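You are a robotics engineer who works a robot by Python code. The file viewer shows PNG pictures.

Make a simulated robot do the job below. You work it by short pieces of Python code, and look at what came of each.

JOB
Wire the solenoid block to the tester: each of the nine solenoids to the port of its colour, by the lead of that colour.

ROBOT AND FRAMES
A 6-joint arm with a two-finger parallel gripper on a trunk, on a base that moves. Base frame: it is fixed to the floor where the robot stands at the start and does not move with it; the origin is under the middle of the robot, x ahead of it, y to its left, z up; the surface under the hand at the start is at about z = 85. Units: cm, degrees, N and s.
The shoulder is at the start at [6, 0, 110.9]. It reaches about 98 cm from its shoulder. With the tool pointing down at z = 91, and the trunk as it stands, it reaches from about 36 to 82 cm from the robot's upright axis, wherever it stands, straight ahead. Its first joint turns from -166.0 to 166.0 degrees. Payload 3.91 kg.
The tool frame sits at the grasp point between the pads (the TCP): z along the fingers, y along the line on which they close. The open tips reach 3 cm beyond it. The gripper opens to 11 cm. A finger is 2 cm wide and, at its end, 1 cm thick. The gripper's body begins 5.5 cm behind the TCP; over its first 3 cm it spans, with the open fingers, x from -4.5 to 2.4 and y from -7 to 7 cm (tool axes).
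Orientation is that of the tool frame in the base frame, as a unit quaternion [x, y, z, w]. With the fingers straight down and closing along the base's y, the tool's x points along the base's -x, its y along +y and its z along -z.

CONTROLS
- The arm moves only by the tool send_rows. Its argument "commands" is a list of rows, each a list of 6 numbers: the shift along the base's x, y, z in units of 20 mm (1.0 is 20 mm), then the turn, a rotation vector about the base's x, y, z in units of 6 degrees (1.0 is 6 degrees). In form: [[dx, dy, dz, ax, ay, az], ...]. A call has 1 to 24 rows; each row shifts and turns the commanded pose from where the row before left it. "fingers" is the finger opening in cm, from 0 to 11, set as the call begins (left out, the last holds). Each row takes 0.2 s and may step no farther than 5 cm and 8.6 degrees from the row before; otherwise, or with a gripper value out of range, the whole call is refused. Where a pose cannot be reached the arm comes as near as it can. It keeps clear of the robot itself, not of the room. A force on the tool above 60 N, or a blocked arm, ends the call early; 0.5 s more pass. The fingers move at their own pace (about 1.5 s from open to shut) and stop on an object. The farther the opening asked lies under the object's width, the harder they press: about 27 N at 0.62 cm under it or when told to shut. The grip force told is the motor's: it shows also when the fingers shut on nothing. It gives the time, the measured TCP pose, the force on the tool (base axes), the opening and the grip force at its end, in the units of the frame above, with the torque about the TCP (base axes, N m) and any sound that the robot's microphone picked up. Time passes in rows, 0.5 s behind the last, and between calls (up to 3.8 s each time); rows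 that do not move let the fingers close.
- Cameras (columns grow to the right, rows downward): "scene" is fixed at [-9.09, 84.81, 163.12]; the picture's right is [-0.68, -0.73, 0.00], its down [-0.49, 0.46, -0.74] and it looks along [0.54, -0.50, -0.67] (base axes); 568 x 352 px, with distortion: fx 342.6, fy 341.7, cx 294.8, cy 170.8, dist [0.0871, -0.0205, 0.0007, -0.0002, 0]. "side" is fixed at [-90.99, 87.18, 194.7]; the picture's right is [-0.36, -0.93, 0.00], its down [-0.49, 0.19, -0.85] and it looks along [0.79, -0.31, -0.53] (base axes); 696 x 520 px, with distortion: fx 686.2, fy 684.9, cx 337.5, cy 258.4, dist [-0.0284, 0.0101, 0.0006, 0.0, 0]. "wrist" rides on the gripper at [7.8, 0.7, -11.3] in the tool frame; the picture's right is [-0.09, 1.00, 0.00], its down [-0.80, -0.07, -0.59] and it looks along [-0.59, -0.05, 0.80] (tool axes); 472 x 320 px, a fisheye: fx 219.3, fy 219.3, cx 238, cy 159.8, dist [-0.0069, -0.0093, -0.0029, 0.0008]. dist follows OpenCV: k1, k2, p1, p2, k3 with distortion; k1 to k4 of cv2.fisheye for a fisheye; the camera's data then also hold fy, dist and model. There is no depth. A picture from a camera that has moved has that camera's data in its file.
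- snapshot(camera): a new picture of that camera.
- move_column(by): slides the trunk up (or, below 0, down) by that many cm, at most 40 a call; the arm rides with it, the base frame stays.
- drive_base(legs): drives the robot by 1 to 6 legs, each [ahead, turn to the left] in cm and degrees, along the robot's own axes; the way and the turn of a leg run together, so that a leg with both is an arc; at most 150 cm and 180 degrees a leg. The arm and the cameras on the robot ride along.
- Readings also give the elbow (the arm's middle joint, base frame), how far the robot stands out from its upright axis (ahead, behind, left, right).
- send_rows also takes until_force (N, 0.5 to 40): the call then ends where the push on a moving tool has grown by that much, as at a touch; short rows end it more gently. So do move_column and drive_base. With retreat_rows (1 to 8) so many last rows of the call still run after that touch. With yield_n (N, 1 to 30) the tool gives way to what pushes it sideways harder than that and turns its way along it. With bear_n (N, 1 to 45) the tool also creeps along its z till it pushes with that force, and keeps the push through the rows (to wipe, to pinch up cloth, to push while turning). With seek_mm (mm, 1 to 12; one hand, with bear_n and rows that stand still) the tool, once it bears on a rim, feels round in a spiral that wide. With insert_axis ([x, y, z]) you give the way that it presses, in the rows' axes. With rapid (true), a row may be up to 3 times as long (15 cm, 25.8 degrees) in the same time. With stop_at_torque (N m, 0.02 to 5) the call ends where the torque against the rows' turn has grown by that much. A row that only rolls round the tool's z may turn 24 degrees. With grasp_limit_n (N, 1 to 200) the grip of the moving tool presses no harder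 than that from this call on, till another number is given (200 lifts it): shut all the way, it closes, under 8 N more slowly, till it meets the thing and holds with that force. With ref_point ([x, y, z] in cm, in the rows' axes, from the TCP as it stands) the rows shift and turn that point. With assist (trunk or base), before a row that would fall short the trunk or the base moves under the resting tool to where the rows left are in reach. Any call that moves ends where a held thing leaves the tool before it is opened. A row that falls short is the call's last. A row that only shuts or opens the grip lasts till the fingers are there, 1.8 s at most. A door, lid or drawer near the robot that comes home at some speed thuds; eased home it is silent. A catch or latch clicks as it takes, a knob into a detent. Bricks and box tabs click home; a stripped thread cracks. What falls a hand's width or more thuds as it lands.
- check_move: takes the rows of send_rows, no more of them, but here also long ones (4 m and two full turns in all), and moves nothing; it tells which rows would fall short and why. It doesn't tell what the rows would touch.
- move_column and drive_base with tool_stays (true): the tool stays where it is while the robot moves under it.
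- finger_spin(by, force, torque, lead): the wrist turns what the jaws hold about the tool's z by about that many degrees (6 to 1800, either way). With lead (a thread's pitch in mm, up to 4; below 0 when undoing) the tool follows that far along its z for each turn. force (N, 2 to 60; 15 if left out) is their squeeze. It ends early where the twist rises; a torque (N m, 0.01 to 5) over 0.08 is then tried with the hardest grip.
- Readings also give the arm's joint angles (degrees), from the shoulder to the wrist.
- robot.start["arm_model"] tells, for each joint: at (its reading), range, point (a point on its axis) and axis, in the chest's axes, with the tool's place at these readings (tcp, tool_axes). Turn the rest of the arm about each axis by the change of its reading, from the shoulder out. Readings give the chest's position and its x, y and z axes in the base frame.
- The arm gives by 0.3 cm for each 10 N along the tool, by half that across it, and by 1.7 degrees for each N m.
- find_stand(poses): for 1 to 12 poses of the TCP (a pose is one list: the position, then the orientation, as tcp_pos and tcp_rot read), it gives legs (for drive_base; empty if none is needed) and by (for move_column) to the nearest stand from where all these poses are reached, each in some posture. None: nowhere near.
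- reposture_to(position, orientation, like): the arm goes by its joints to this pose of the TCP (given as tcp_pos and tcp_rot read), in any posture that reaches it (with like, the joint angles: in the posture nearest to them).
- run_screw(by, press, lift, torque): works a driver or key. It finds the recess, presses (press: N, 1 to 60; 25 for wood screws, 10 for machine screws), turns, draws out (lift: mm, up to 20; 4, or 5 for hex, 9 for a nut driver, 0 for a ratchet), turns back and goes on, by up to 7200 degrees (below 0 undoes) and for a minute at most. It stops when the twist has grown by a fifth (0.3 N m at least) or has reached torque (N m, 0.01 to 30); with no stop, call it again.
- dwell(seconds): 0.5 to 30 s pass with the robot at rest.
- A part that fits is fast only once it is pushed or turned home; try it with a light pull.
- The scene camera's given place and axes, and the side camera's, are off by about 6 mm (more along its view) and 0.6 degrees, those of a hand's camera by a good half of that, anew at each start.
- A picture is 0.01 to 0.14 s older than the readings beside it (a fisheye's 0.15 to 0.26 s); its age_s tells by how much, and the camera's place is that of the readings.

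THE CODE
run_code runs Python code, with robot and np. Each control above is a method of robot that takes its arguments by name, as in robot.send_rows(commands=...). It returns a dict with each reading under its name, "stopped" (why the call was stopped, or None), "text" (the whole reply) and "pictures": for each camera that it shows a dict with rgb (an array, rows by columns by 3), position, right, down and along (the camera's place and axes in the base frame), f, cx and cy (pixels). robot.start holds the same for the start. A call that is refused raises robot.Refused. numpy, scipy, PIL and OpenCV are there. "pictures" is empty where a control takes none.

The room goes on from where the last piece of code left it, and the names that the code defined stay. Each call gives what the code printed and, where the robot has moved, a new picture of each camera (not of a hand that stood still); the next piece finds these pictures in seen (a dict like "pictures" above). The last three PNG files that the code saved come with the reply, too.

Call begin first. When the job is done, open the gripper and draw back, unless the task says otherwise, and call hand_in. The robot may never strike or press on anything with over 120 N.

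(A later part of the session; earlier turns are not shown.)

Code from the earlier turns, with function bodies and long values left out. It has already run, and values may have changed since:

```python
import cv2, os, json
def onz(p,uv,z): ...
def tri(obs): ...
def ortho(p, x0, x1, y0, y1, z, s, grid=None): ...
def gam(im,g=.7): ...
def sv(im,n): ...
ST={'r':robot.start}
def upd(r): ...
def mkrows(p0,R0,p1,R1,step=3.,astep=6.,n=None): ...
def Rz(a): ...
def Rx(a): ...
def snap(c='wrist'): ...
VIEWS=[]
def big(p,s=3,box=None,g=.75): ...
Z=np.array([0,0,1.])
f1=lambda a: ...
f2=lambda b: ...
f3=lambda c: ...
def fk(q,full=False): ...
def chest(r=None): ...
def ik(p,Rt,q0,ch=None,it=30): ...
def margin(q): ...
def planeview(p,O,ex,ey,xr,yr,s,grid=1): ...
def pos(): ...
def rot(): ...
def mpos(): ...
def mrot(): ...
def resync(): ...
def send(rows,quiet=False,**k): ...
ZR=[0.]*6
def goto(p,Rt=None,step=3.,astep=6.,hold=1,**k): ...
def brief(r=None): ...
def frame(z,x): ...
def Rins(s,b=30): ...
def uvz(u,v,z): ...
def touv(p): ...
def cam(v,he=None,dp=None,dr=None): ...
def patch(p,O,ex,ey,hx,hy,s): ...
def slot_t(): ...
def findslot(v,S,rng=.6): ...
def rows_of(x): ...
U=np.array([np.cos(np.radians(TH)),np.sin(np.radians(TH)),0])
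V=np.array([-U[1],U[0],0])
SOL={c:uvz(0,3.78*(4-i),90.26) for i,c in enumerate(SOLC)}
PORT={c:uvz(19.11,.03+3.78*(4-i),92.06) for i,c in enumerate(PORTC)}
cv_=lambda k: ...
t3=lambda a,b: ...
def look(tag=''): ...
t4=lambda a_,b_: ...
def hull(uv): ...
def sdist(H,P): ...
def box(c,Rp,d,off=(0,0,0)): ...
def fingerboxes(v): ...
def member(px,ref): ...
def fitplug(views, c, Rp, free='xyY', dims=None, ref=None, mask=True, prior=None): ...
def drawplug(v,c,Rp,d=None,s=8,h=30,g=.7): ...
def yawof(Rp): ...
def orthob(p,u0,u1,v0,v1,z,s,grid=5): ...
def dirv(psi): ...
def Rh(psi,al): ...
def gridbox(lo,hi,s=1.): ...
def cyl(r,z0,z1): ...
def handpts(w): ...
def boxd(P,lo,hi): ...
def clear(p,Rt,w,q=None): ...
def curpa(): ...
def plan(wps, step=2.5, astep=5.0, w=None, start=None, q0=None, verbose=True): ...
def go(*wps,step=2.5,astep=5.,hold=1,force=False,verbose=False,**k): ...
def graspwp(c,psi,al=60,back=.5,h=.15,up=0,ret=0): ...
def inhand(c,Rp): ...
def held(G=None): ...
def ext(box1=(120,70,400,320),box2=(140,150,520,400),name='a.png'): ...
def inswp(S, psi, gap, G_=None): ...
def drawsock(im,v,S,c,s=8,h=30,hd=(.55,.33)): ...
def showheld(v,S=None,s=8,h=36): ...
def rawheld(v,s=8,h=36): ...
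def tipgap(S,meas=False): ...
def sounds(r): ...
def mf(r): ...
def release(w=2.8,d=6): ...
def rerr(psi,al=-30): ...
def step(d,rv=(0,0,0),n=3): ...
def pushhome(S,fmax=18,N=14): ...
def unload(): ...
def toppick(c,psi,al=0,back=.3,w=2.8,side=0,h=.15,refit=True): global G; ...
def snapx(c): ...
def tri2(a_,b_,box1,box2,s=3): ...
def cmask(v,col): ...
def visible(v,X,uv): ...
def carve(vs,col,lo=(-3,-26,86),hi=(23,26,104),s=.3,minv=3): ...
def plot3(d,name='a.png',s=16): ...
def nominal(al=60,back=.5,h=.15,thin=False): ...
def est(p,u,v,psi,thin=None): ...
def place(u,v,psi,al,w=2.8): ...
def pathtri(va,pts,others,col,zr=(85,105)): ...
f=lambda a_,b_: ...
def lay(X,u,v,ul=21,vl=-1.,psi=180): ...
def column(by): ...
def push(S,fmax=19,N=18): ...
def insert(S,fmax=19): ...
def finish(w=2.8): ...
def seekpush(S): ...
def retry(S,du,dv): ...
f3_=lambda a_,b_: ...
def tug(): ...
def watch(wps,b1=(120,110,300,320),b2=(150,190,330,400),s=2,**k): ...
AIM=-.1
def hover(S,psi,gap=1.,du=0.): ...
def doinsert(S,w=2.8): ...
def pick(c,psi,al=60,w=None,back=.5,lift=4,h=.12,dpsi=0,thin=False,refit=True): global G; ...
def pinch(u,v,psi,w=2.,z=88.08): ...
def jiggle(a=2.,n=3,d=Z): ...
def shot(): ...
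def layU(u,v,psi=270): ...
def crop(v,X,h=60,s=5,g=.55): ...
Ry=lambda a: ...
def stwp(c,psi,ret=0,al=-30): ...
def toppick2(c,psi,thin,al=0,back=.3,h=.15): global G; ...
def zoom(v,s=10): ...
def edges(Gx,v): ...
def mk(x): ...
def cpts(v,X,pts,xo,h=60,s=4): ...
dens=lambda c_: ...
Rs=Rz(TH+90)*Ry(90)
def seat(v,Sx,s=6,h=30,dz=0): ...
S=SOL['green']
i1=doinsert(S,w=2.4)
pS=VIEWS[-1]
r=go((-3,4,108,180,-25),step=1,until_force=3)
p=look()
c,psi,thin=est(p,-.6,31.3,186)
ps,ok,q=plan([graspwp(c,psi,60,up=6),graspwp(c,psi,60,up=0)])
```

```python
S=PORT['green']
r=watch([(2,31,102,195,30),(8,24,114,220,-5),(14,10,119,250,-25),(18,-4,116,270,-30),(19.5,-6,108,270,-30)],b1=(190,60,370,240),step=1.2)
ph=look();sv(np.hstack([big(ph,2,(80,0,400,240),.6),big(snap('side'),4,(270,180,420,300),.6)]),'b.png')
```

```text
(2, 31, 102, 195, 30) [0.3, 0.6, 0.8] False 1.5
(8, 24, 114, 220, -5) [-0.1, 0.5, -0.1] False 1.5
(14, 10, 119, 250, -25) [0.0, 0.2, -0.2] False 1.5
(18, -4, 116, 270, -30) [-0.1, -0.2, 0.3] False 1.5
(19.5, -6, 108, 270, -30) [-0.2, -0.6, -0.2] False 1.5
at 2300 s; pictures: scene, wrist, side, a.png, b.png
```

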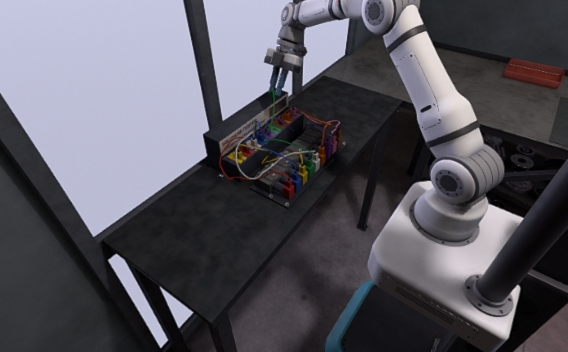

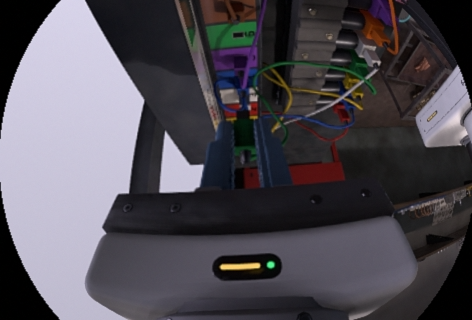

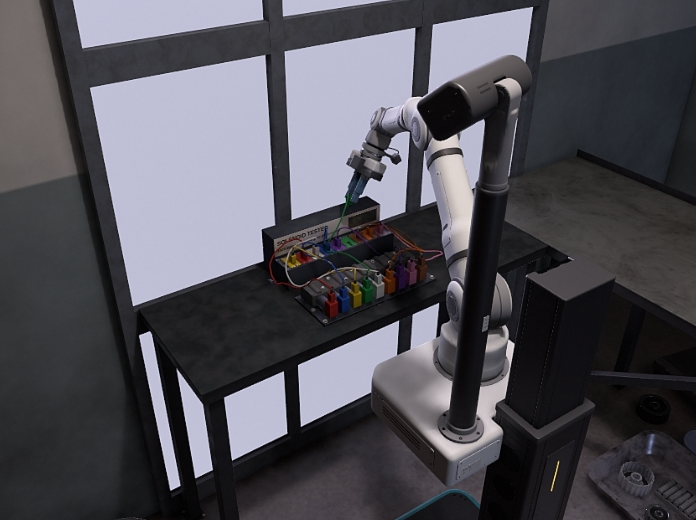

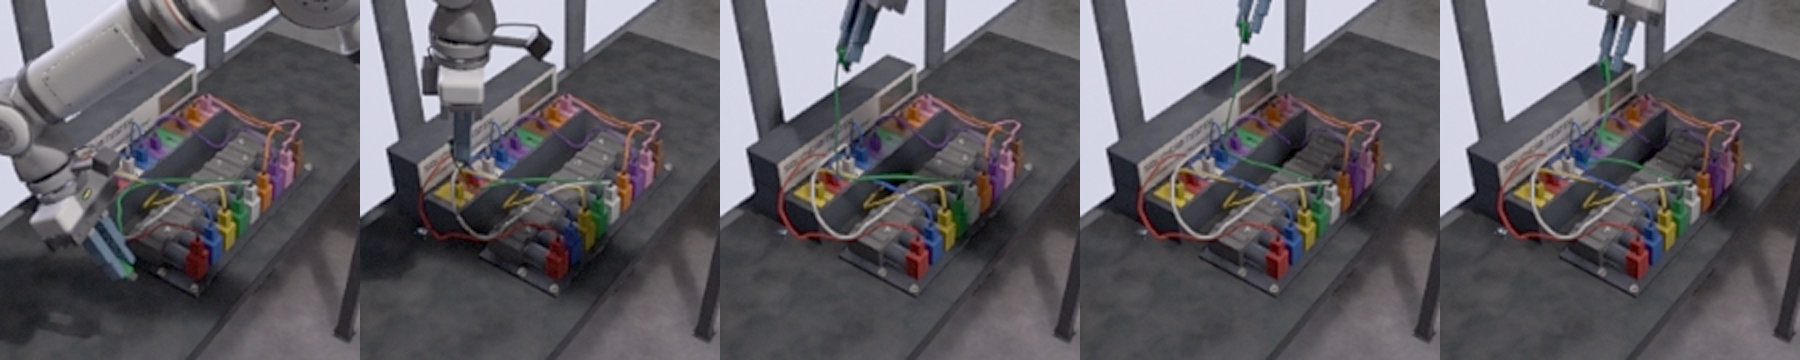

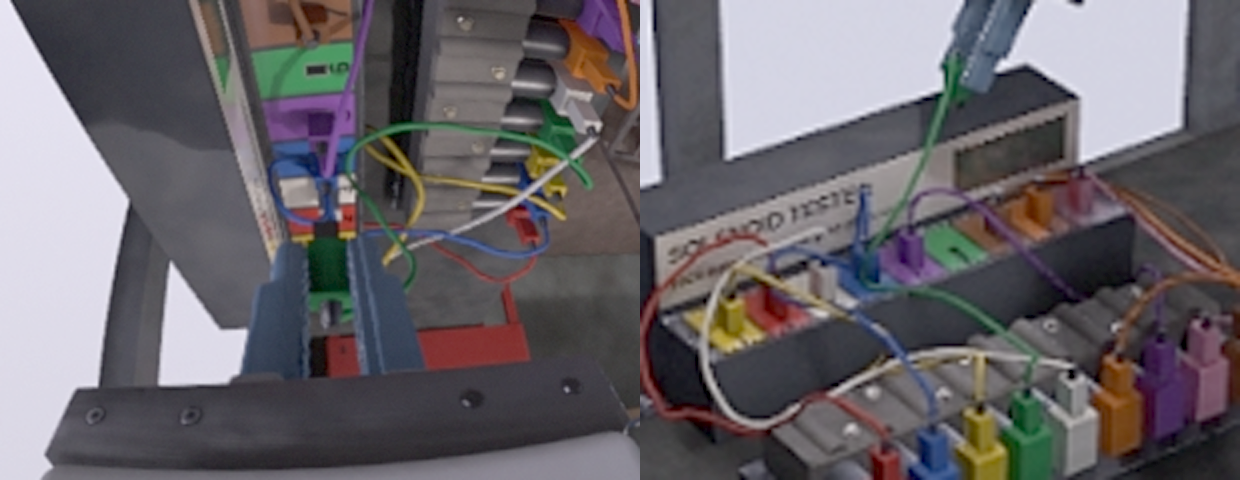

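```python
Sa=S+AIM*dirv(270);ims=[]
W=[inswp(Sa+1.3*U-1.0*V,270,6.5),inswp(Sa+1.3*U-1.0*V,270,3.5),inswp(Sa+1.3*U-.9*V,270,1.4),inswp(Sa,270,1.0)]
plan(W)
for wp in W:
    r=go(wp,step=.4,until_force=3,hold=2);ph=look();ims.append(big(ph,2,(140,0,350,210),.6));print(r['wrist_force'],r['stopped'])
    if r['stopped']:break
sv(np.hstack(ims),'a.png');sv(np.hstack([showheld(ph,S,s=6,h=45),big(snap('side'),9,(315,210,375,270),.5)]),'b.png')
```

```text
plan ok n 7 margin 38 err 0.00 jump 4 minJ6 67 q [  19.   49.    0.   78.   31.   67. -125.] {'fing-wall': 0.6}
[0.3, -0.7, 0.2] None
[0.1, 0.2, -0.1] None
[-0.4, -0.4, 0.6] None
[0.1, 0.1, -0.1] None
at 2309 s; pictures: scene, wrist, side, a.png, b.png
```

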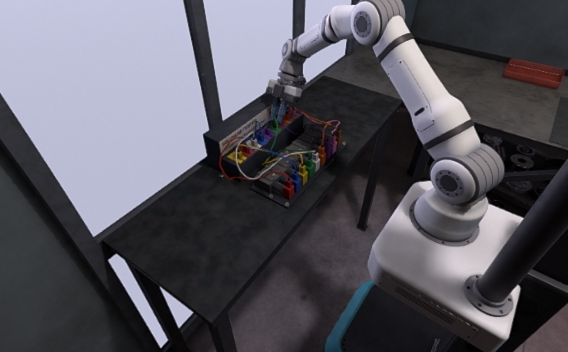

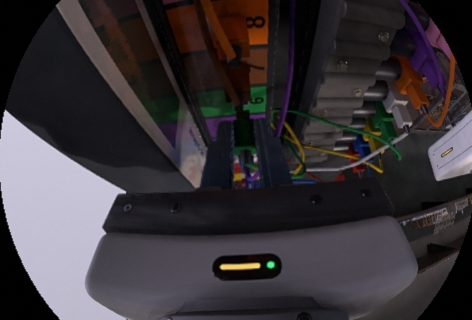

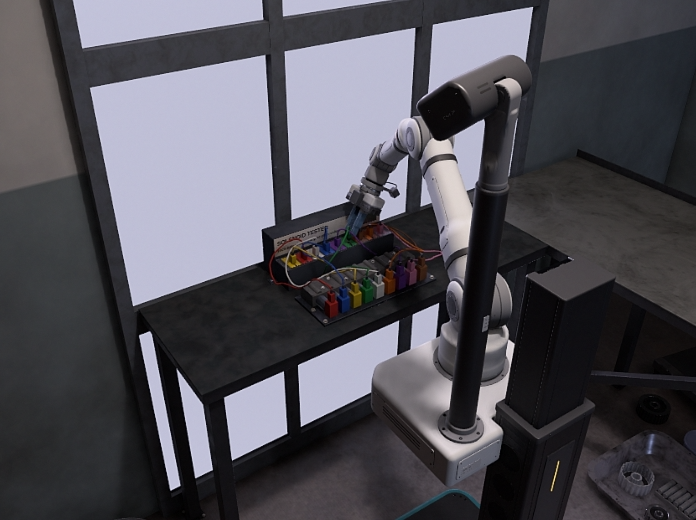

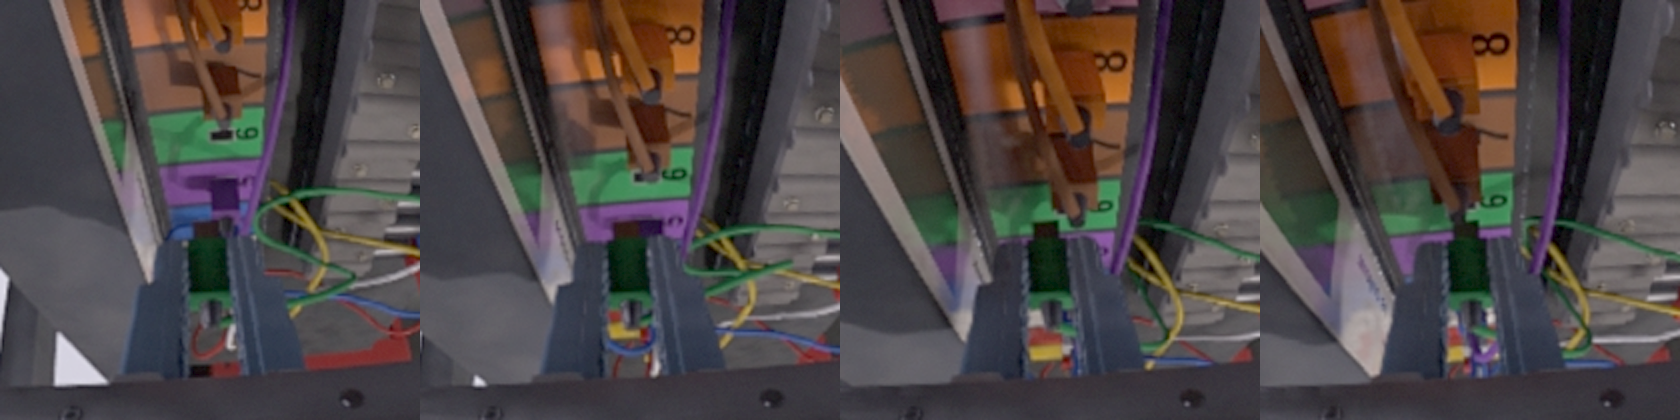

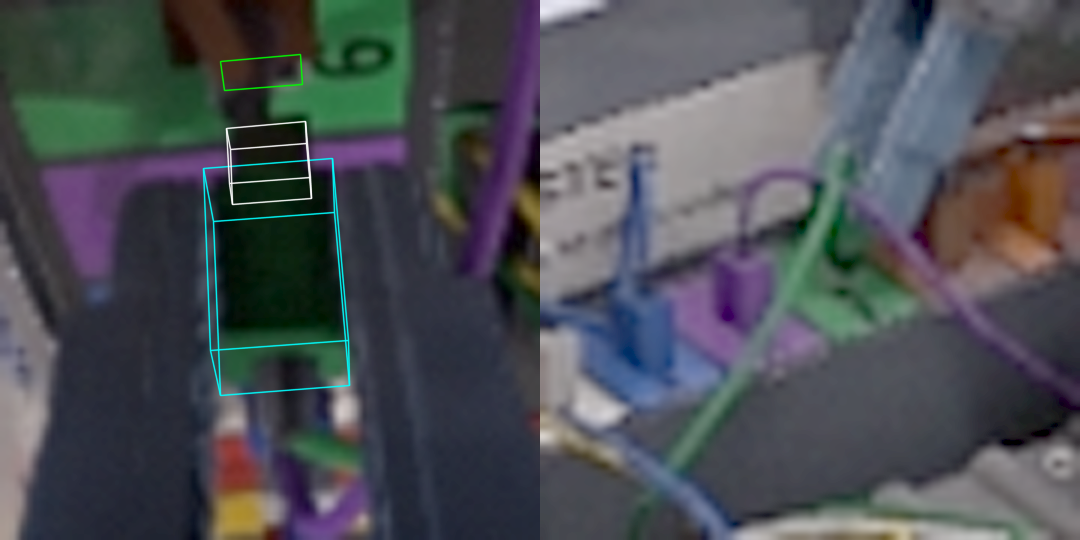

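```python
goto(pos()+.1*U)
i1=doinsert(S,w=2.5)
sv(i1,'a.png')
```

```text
touch [ 0.07  0.14 -0.26] [-0.7, 0.0, 0.7] []
-0.26:-1,0,3 -0.29:-1,0,4 -0.37:-0,-1,5 -0.44:0,-1,8 -0.46:0,-1,9 -0.47:0,-1,10 -0.40:-1,1,12 -0.42:0,-1,13 -1.00:0,-1,10 [ 0.13 -0.   -1.  ] ['heard: snap']
tug [-1.3, -3.9] rise 0.01 []
at 2330 s; pictures: scene, wrist, side, a.png
```

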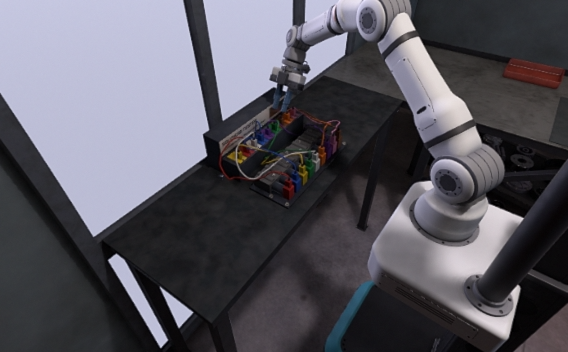

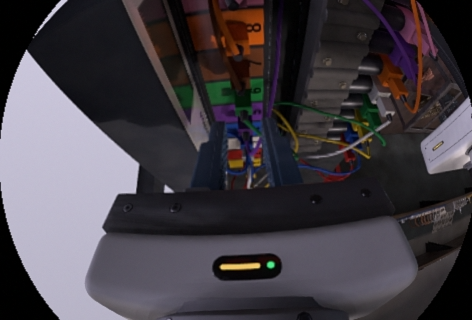

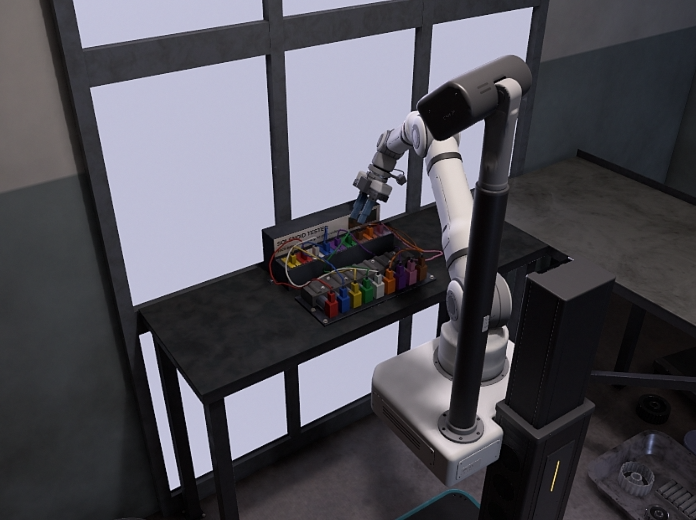

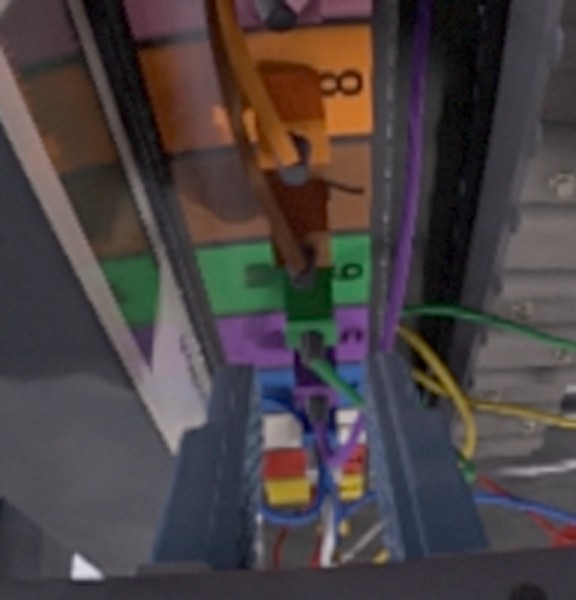

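```python
r=go((19,-11,110,270,-30),step=1,until_force=3);print(r['stopped'],r['wrist_force'])
go((16,-11,114,225,-5),(15,-11,109,180,-10),step=2,verbose=True,fingers=10,hold=2)
VP={};VS={}
for v in(-11.3,0,11.3):
    go((15,v,109,180,-10),step=2.5,hold=2);VP[v]=look()
for v in(11.3,0,-11.3):
    go((0,v,106,180,0),step=2.5,hold=2);VS[v]=look()
def row(D,Vs):
    out=[]
    for k,Sx in sorted(D.items(),key=lambda kv:touv(kv[1])[1]):
        v_=Vs[min(Vs,key=lambda x:abs(x-touv(Sx)[1]))]
        a=drawplug(v_,Sx+1.3*Z,Rs,s=5,h=19,g=.55);b=crop(v_,Sx+1.3*Z,19,5,.55)[0].copy();cv2.putText(a,k,(3,14),0,.5,(255,255,255),1)
        out.append(np.vstack([a,b]))
    return np.hstack(out)
sv(np.vstack([row(PORT,VP),row(SOL,VS)]),'a.png')
```

```text
None [0.7, -0.6, -0.1]
plan ok n 21 margin 35 err 0.00 jump 6 minJ6 50 q [ 16.  27.   0.  93.   4.  50. -20.] {}
at 2348 s; pictures: scene, wrist, side, a.png
```

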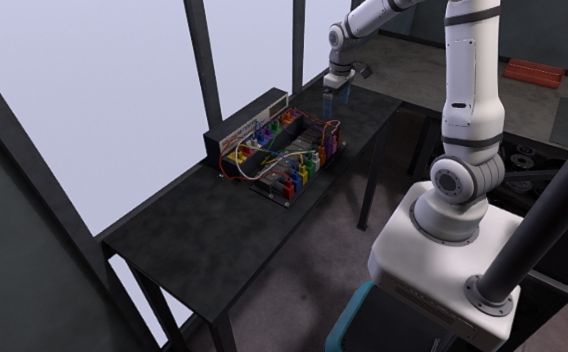

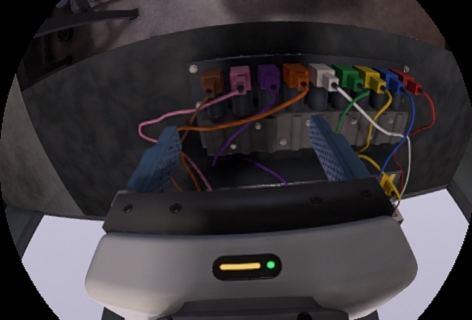

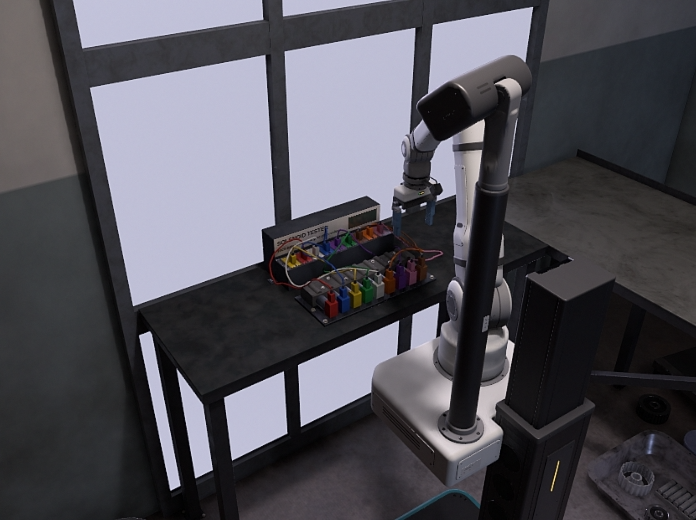

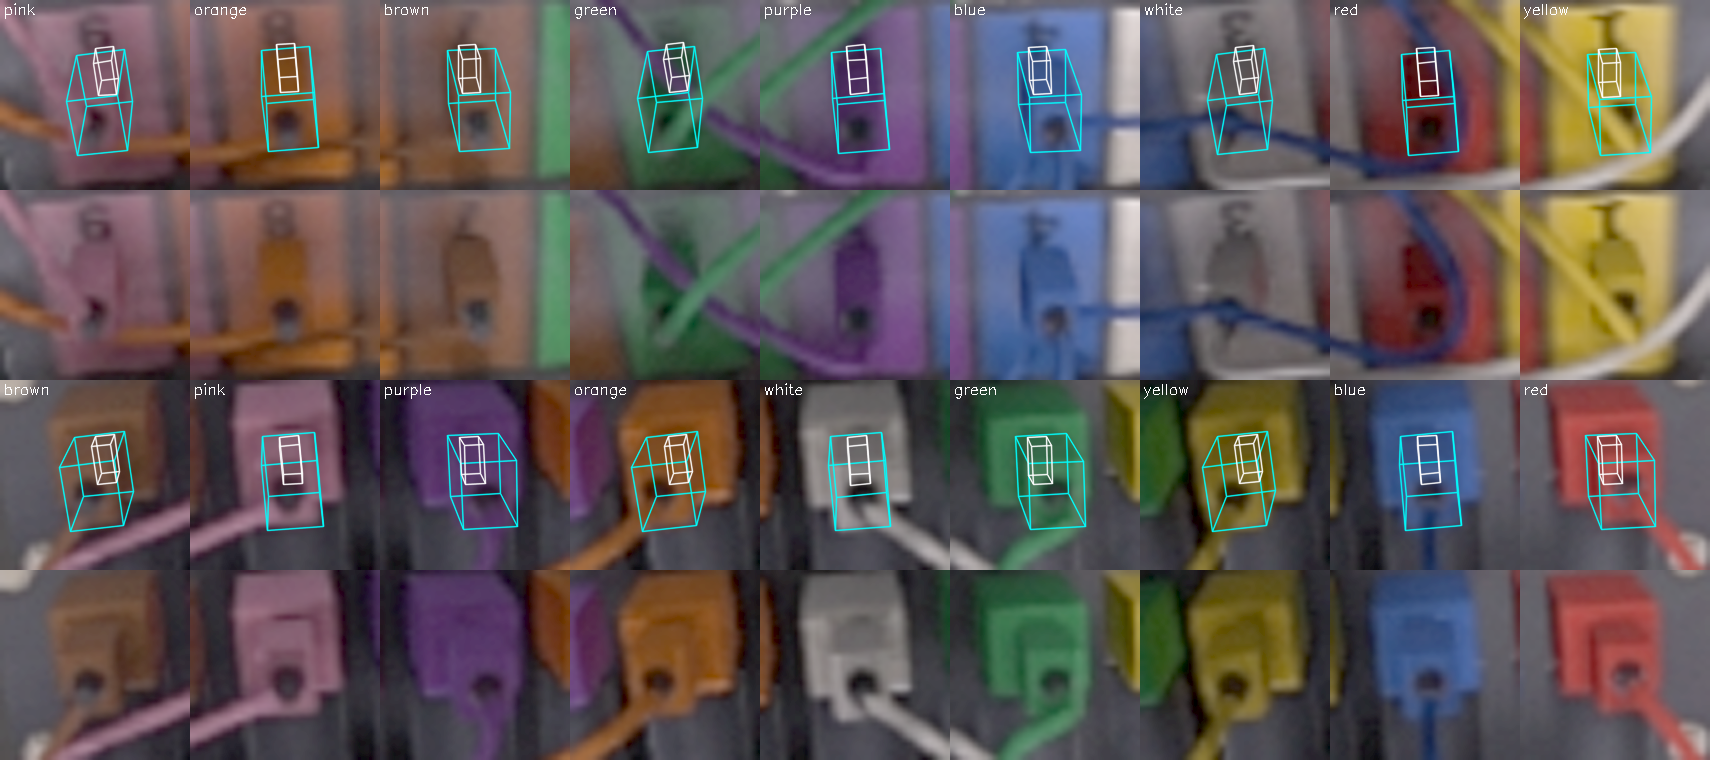

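```python
VP2={}
for v in(-11.3,0,11.3):
    go((10,v,107,180,-12),step=2.5,hold=2);VP2[v]=look()
go((4,0,122,180,0),(-8,-22,124,180,0),step=2.5,fingers=11,verbose=True,hold=2)
r=upd(robot.dwell(seconds=3));print(r['wrist_force'],r['width'],sounds(r))
sv(np.vstack([row(PORT,VP2),row(SOL,{0:pS})]),'a.png')
sv(big(snap('side'),6,(255,190,450,335),.6),'b.png')
```

```text
plan ok n 19 margin 37 err 0.00 jump 4 minJ6 43 q [ 39.   5.   0. 101.  -0.  75. -40.] {}
[-0.6, -0.2, 0.1] 10.96 []
at 2360 s; pictures: scene, wrist, side, a.png, b.png
```

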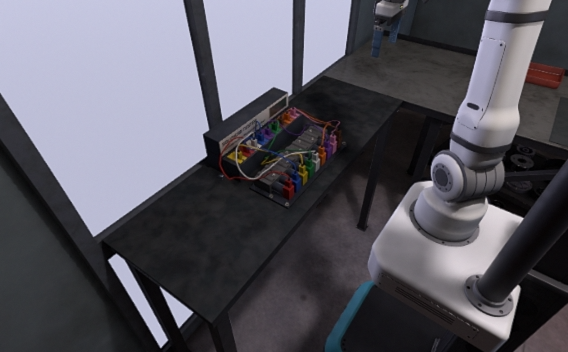

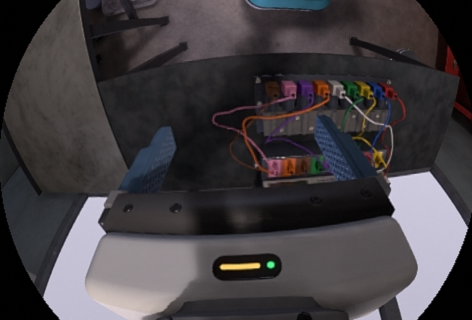

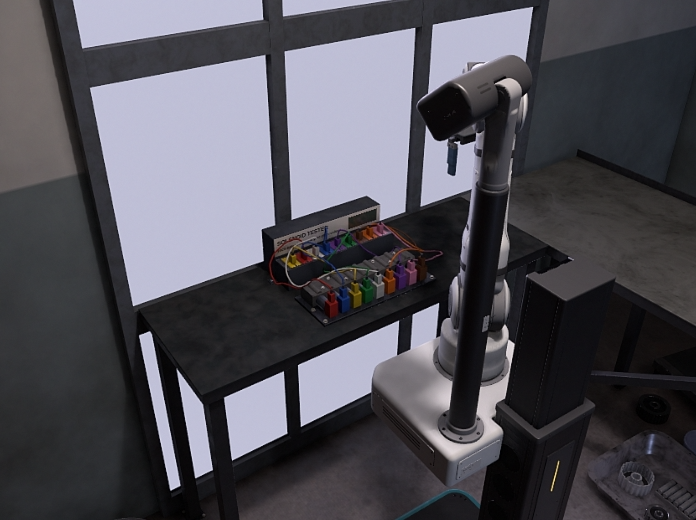

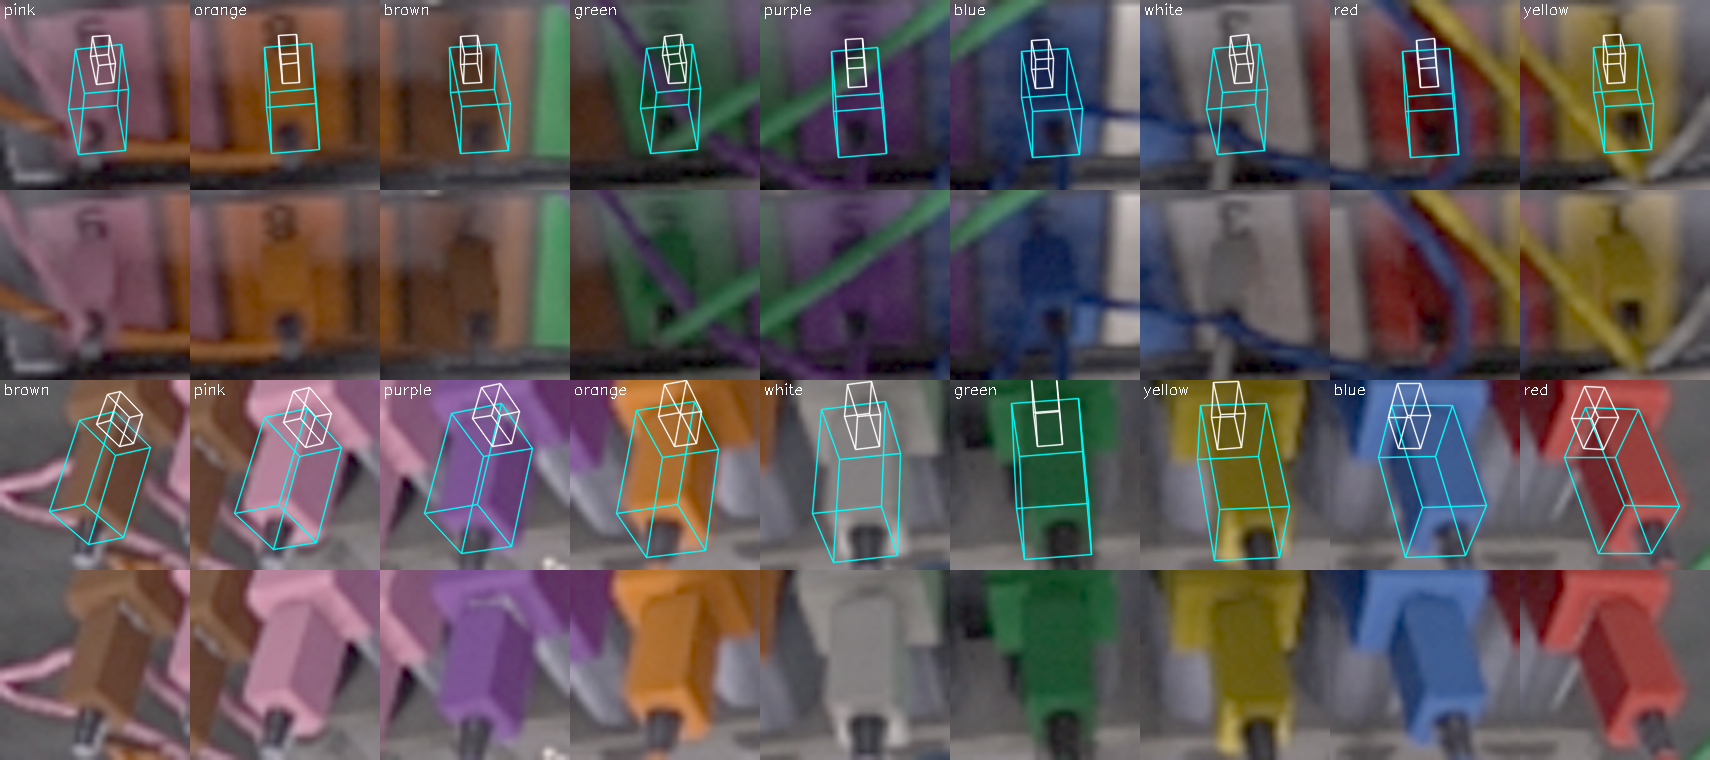

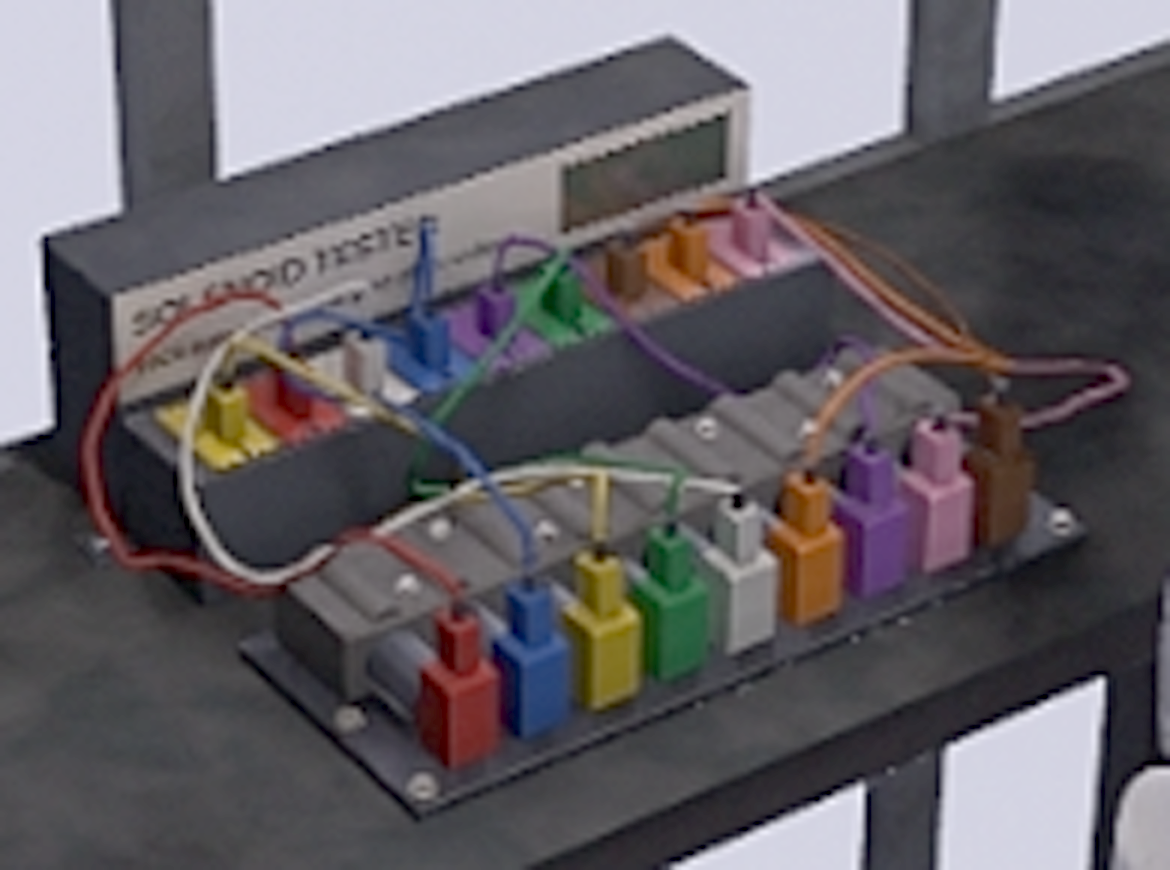

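```python
go((2,-12,114,180,0),(3,-8,109,180,-8),step=2.5,fingers=2.4)
column(-28)
G=nominal(60,.5,.12,True)
def seatwp(S,ret):
    w=inswp(S+AIM*dirv(180),180,-.85);Rt=Rh(180,w[4]);return np.r_[touv(uvz(*w[:3])-Rt.apply([0,0,ret])),w[3:]]
S=SOL['purple']
go(seatwp(S,11),seatwp(S,5),step=1.2,verbose=True,hold=2)
pA=look()
sv(np.hstack([np.vstack([drawplug(pA,SOL[k]+1.3*Z,Rs,s=6,h=26,g=.55),crop(pA,SOL[k]+1.3*Z,26,6,.55)[0]]) for k in('brown','pink','purple','orange','white')]),'a.png')
```

```text
col [0.65, 16.98, 83.16] None [-0.05  0.27 -0.03]
plan ok n 16 margin 26 err 0.00 jump 4 minJ6 48 q [ 25. -14.   0. 121.  18.  48. -35.] {}
at 2371 s; pictures: scene, wrist, side, a.png
```

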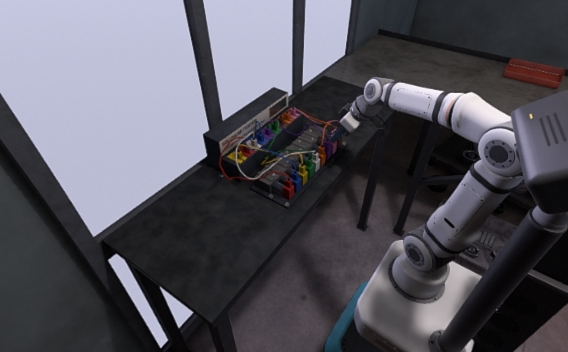

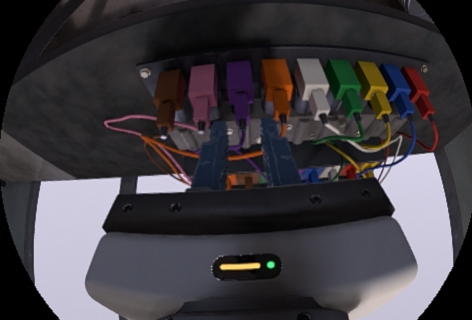

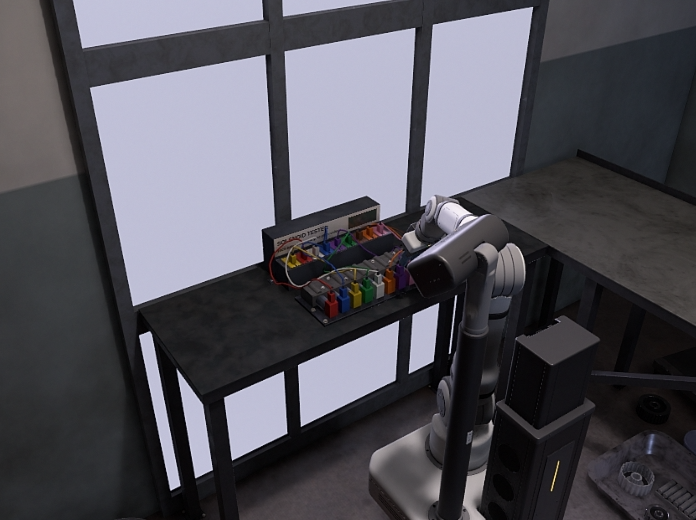

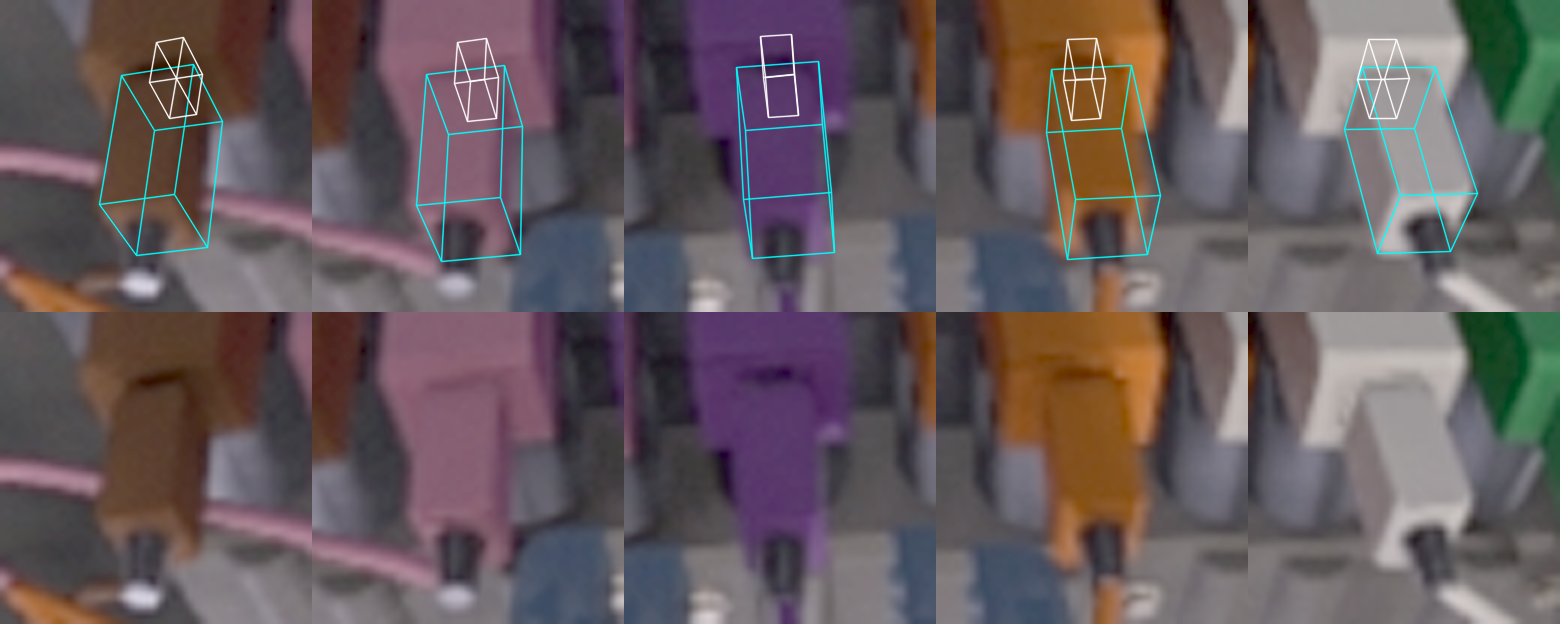

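```python
def reseat(S,dv=0.):
    S=S+dv*V
    go(seatwp(S,5),step=1.,fingers=2.4,hold=2);pA=look()
    r=go(seatwp(S,0),step=.4,until_force=3)
    if r['stopped']: raise RuntimeError('touched')
    r=send([ZR]*4,fingers=0);print('w',r['width'],mf(r))
    if abs(r['width']-1.2)>.12: raise RuntimeError('odd width')
    unload();z0=tipgap(S,True)[2];F=mf(step([0,0,0]));log=[];snd=[]
    for i in range(7):
        lat=np.array([F[0],F[1],0]);d=np.clip(lat*.014,-.07,.07)*(np.linalg.norm(lat)>1.0)+np.array([0,0,-.1])
        r=step(d);F=mf(r);snd+=sounds(r);log.append('%.2f:%.0f'%(tipgap(S,True)[2]-z0,F[2]))
        if F[2]>10:break
    r=step([0,0,0],n=3);snd+=sounds(r)
    unload();print(' '.join(log),'rest %.2f'%(tipgap(S,True)[2]-z0),snd)
    send([ZR]*3,fingers=2.4);resync();go(seatwp(S,5),step=.8,hold=2);pB=look()
    return np.vstack([crop(v_,S+1.3*Z,26,7,.55)[0] for v_ in(pA,pB)])
iA=reseat(SOL['purple']);sv(np.hstack([iA[:364],iA[364:]]),'a.png')
```

```text
w 1.19 [-0.09  0.51  0.11]
0.00:0 -0.01:3 0.00:5 0.00:7 -0.01:9 0.04:10 rest 0.03 []
at 2390 s; pictures: scene, wrist, side, a.png
```

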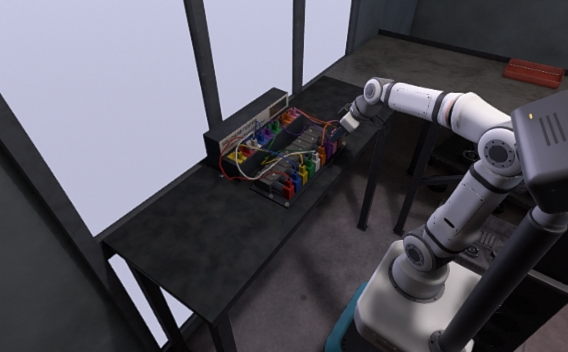

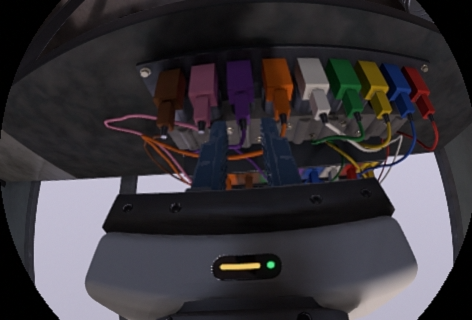

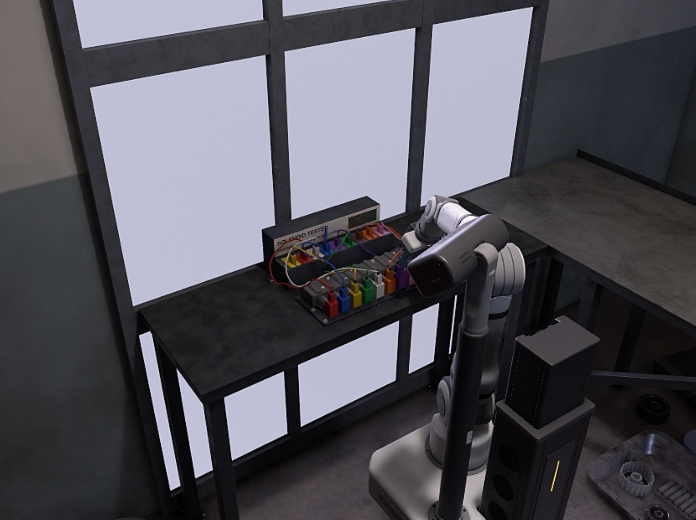

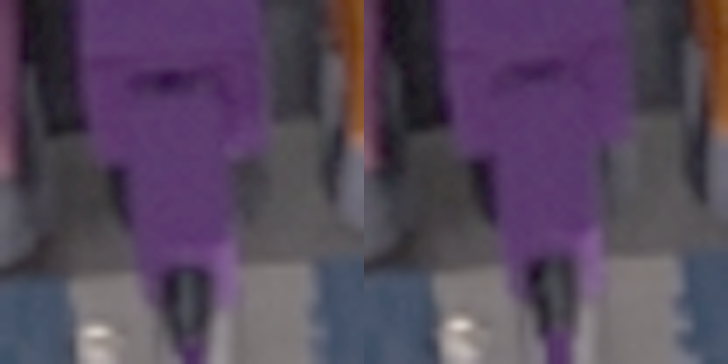

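```python
go(seatwp(SOL['purple'],11),step=1.2)
go((-2,-8,110,180,-20),(2,-10,113,180,-5),step=1.5,verbose=True)
column(28)
go((6,-2,122,180,0),step=2.5,fingers=11,hold=2);pF=look()
go((-8,-22,126,180,0),step=2.5,verbose=True,hold=2)
r=upd(robot.dwell(seconds=3));print(r['wrist_force'],r['width'],sounds(r),touv(pos()))
sv(big(pF,4,(110,40,380,190),.6),'a.png')
sv(big(snap('side'),6,(255,190,450,335),.6),'b.png')
```

```text
plan ok n 10 margin 18 err 0.00 jump 6 minJ6 60 q [ 20.   8.   0.  71.   2.  97. -21.] {}
col [0.55, 16.88, 110.69] None [ 0.07 -0.16 -0.12]
plan ok n 10 margin 37 err 0.00 jump 3 minJ6 74 q [ 38.   4.   0.  98.  -0.  78. -40.] {}
[-0.5, -0.2, 0.2] 10.97 [] [ -8.07 -21.96 126.03]
at 2407 s; pictures: scene, wrist, side, a.png, b.png
```

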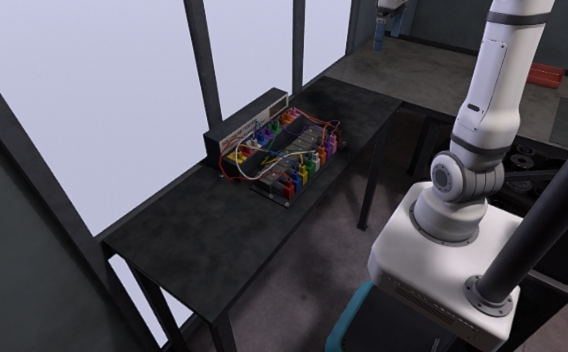

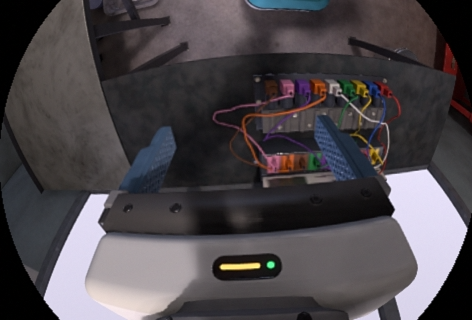

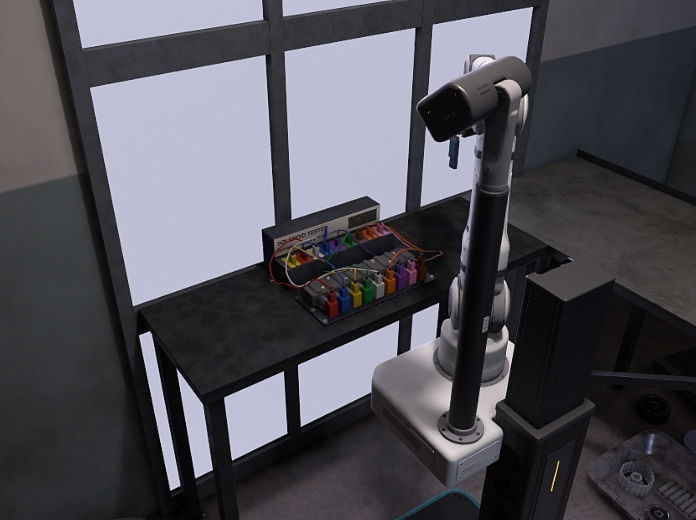

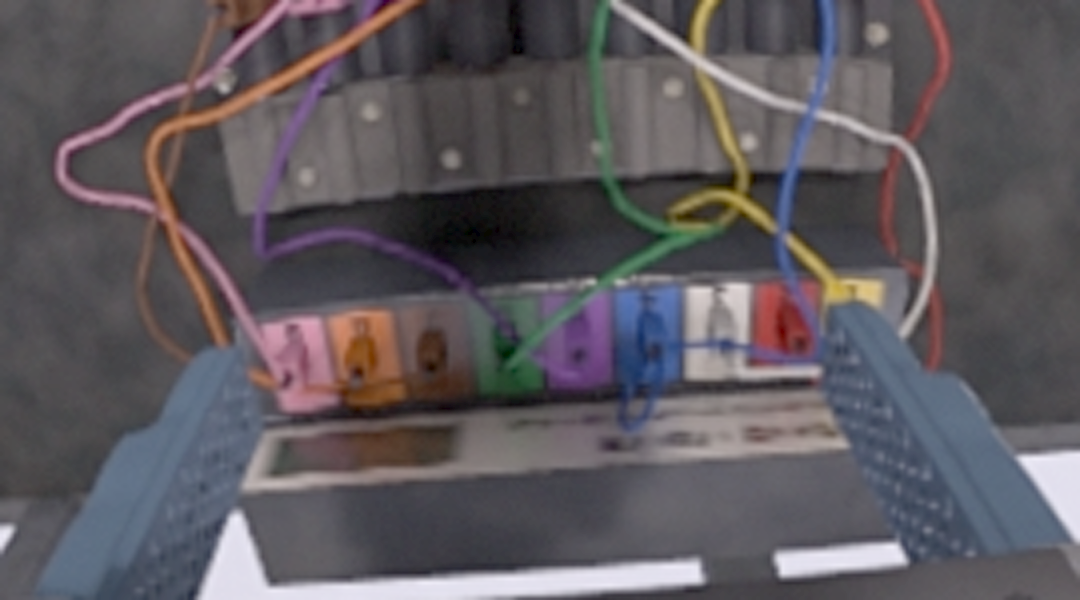

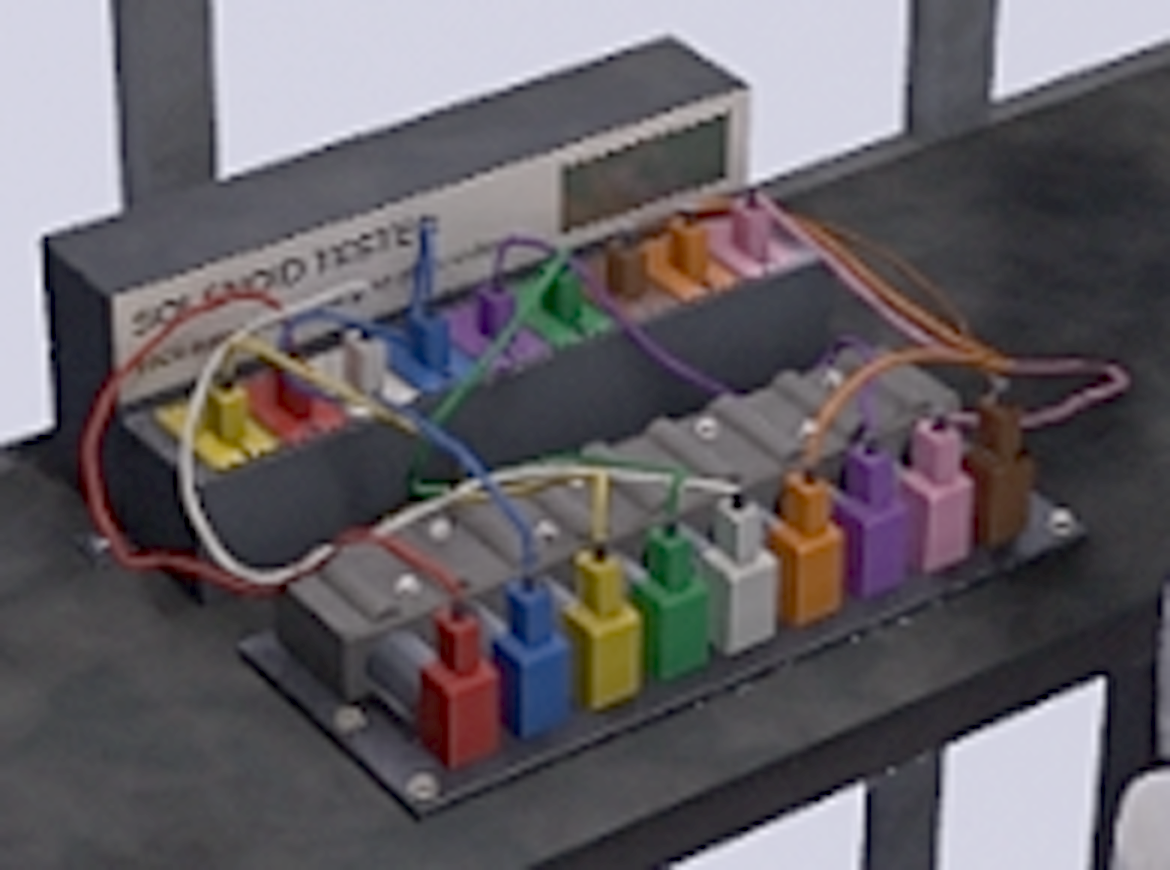

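Request:
hand_in()

```text
Handed in.
```

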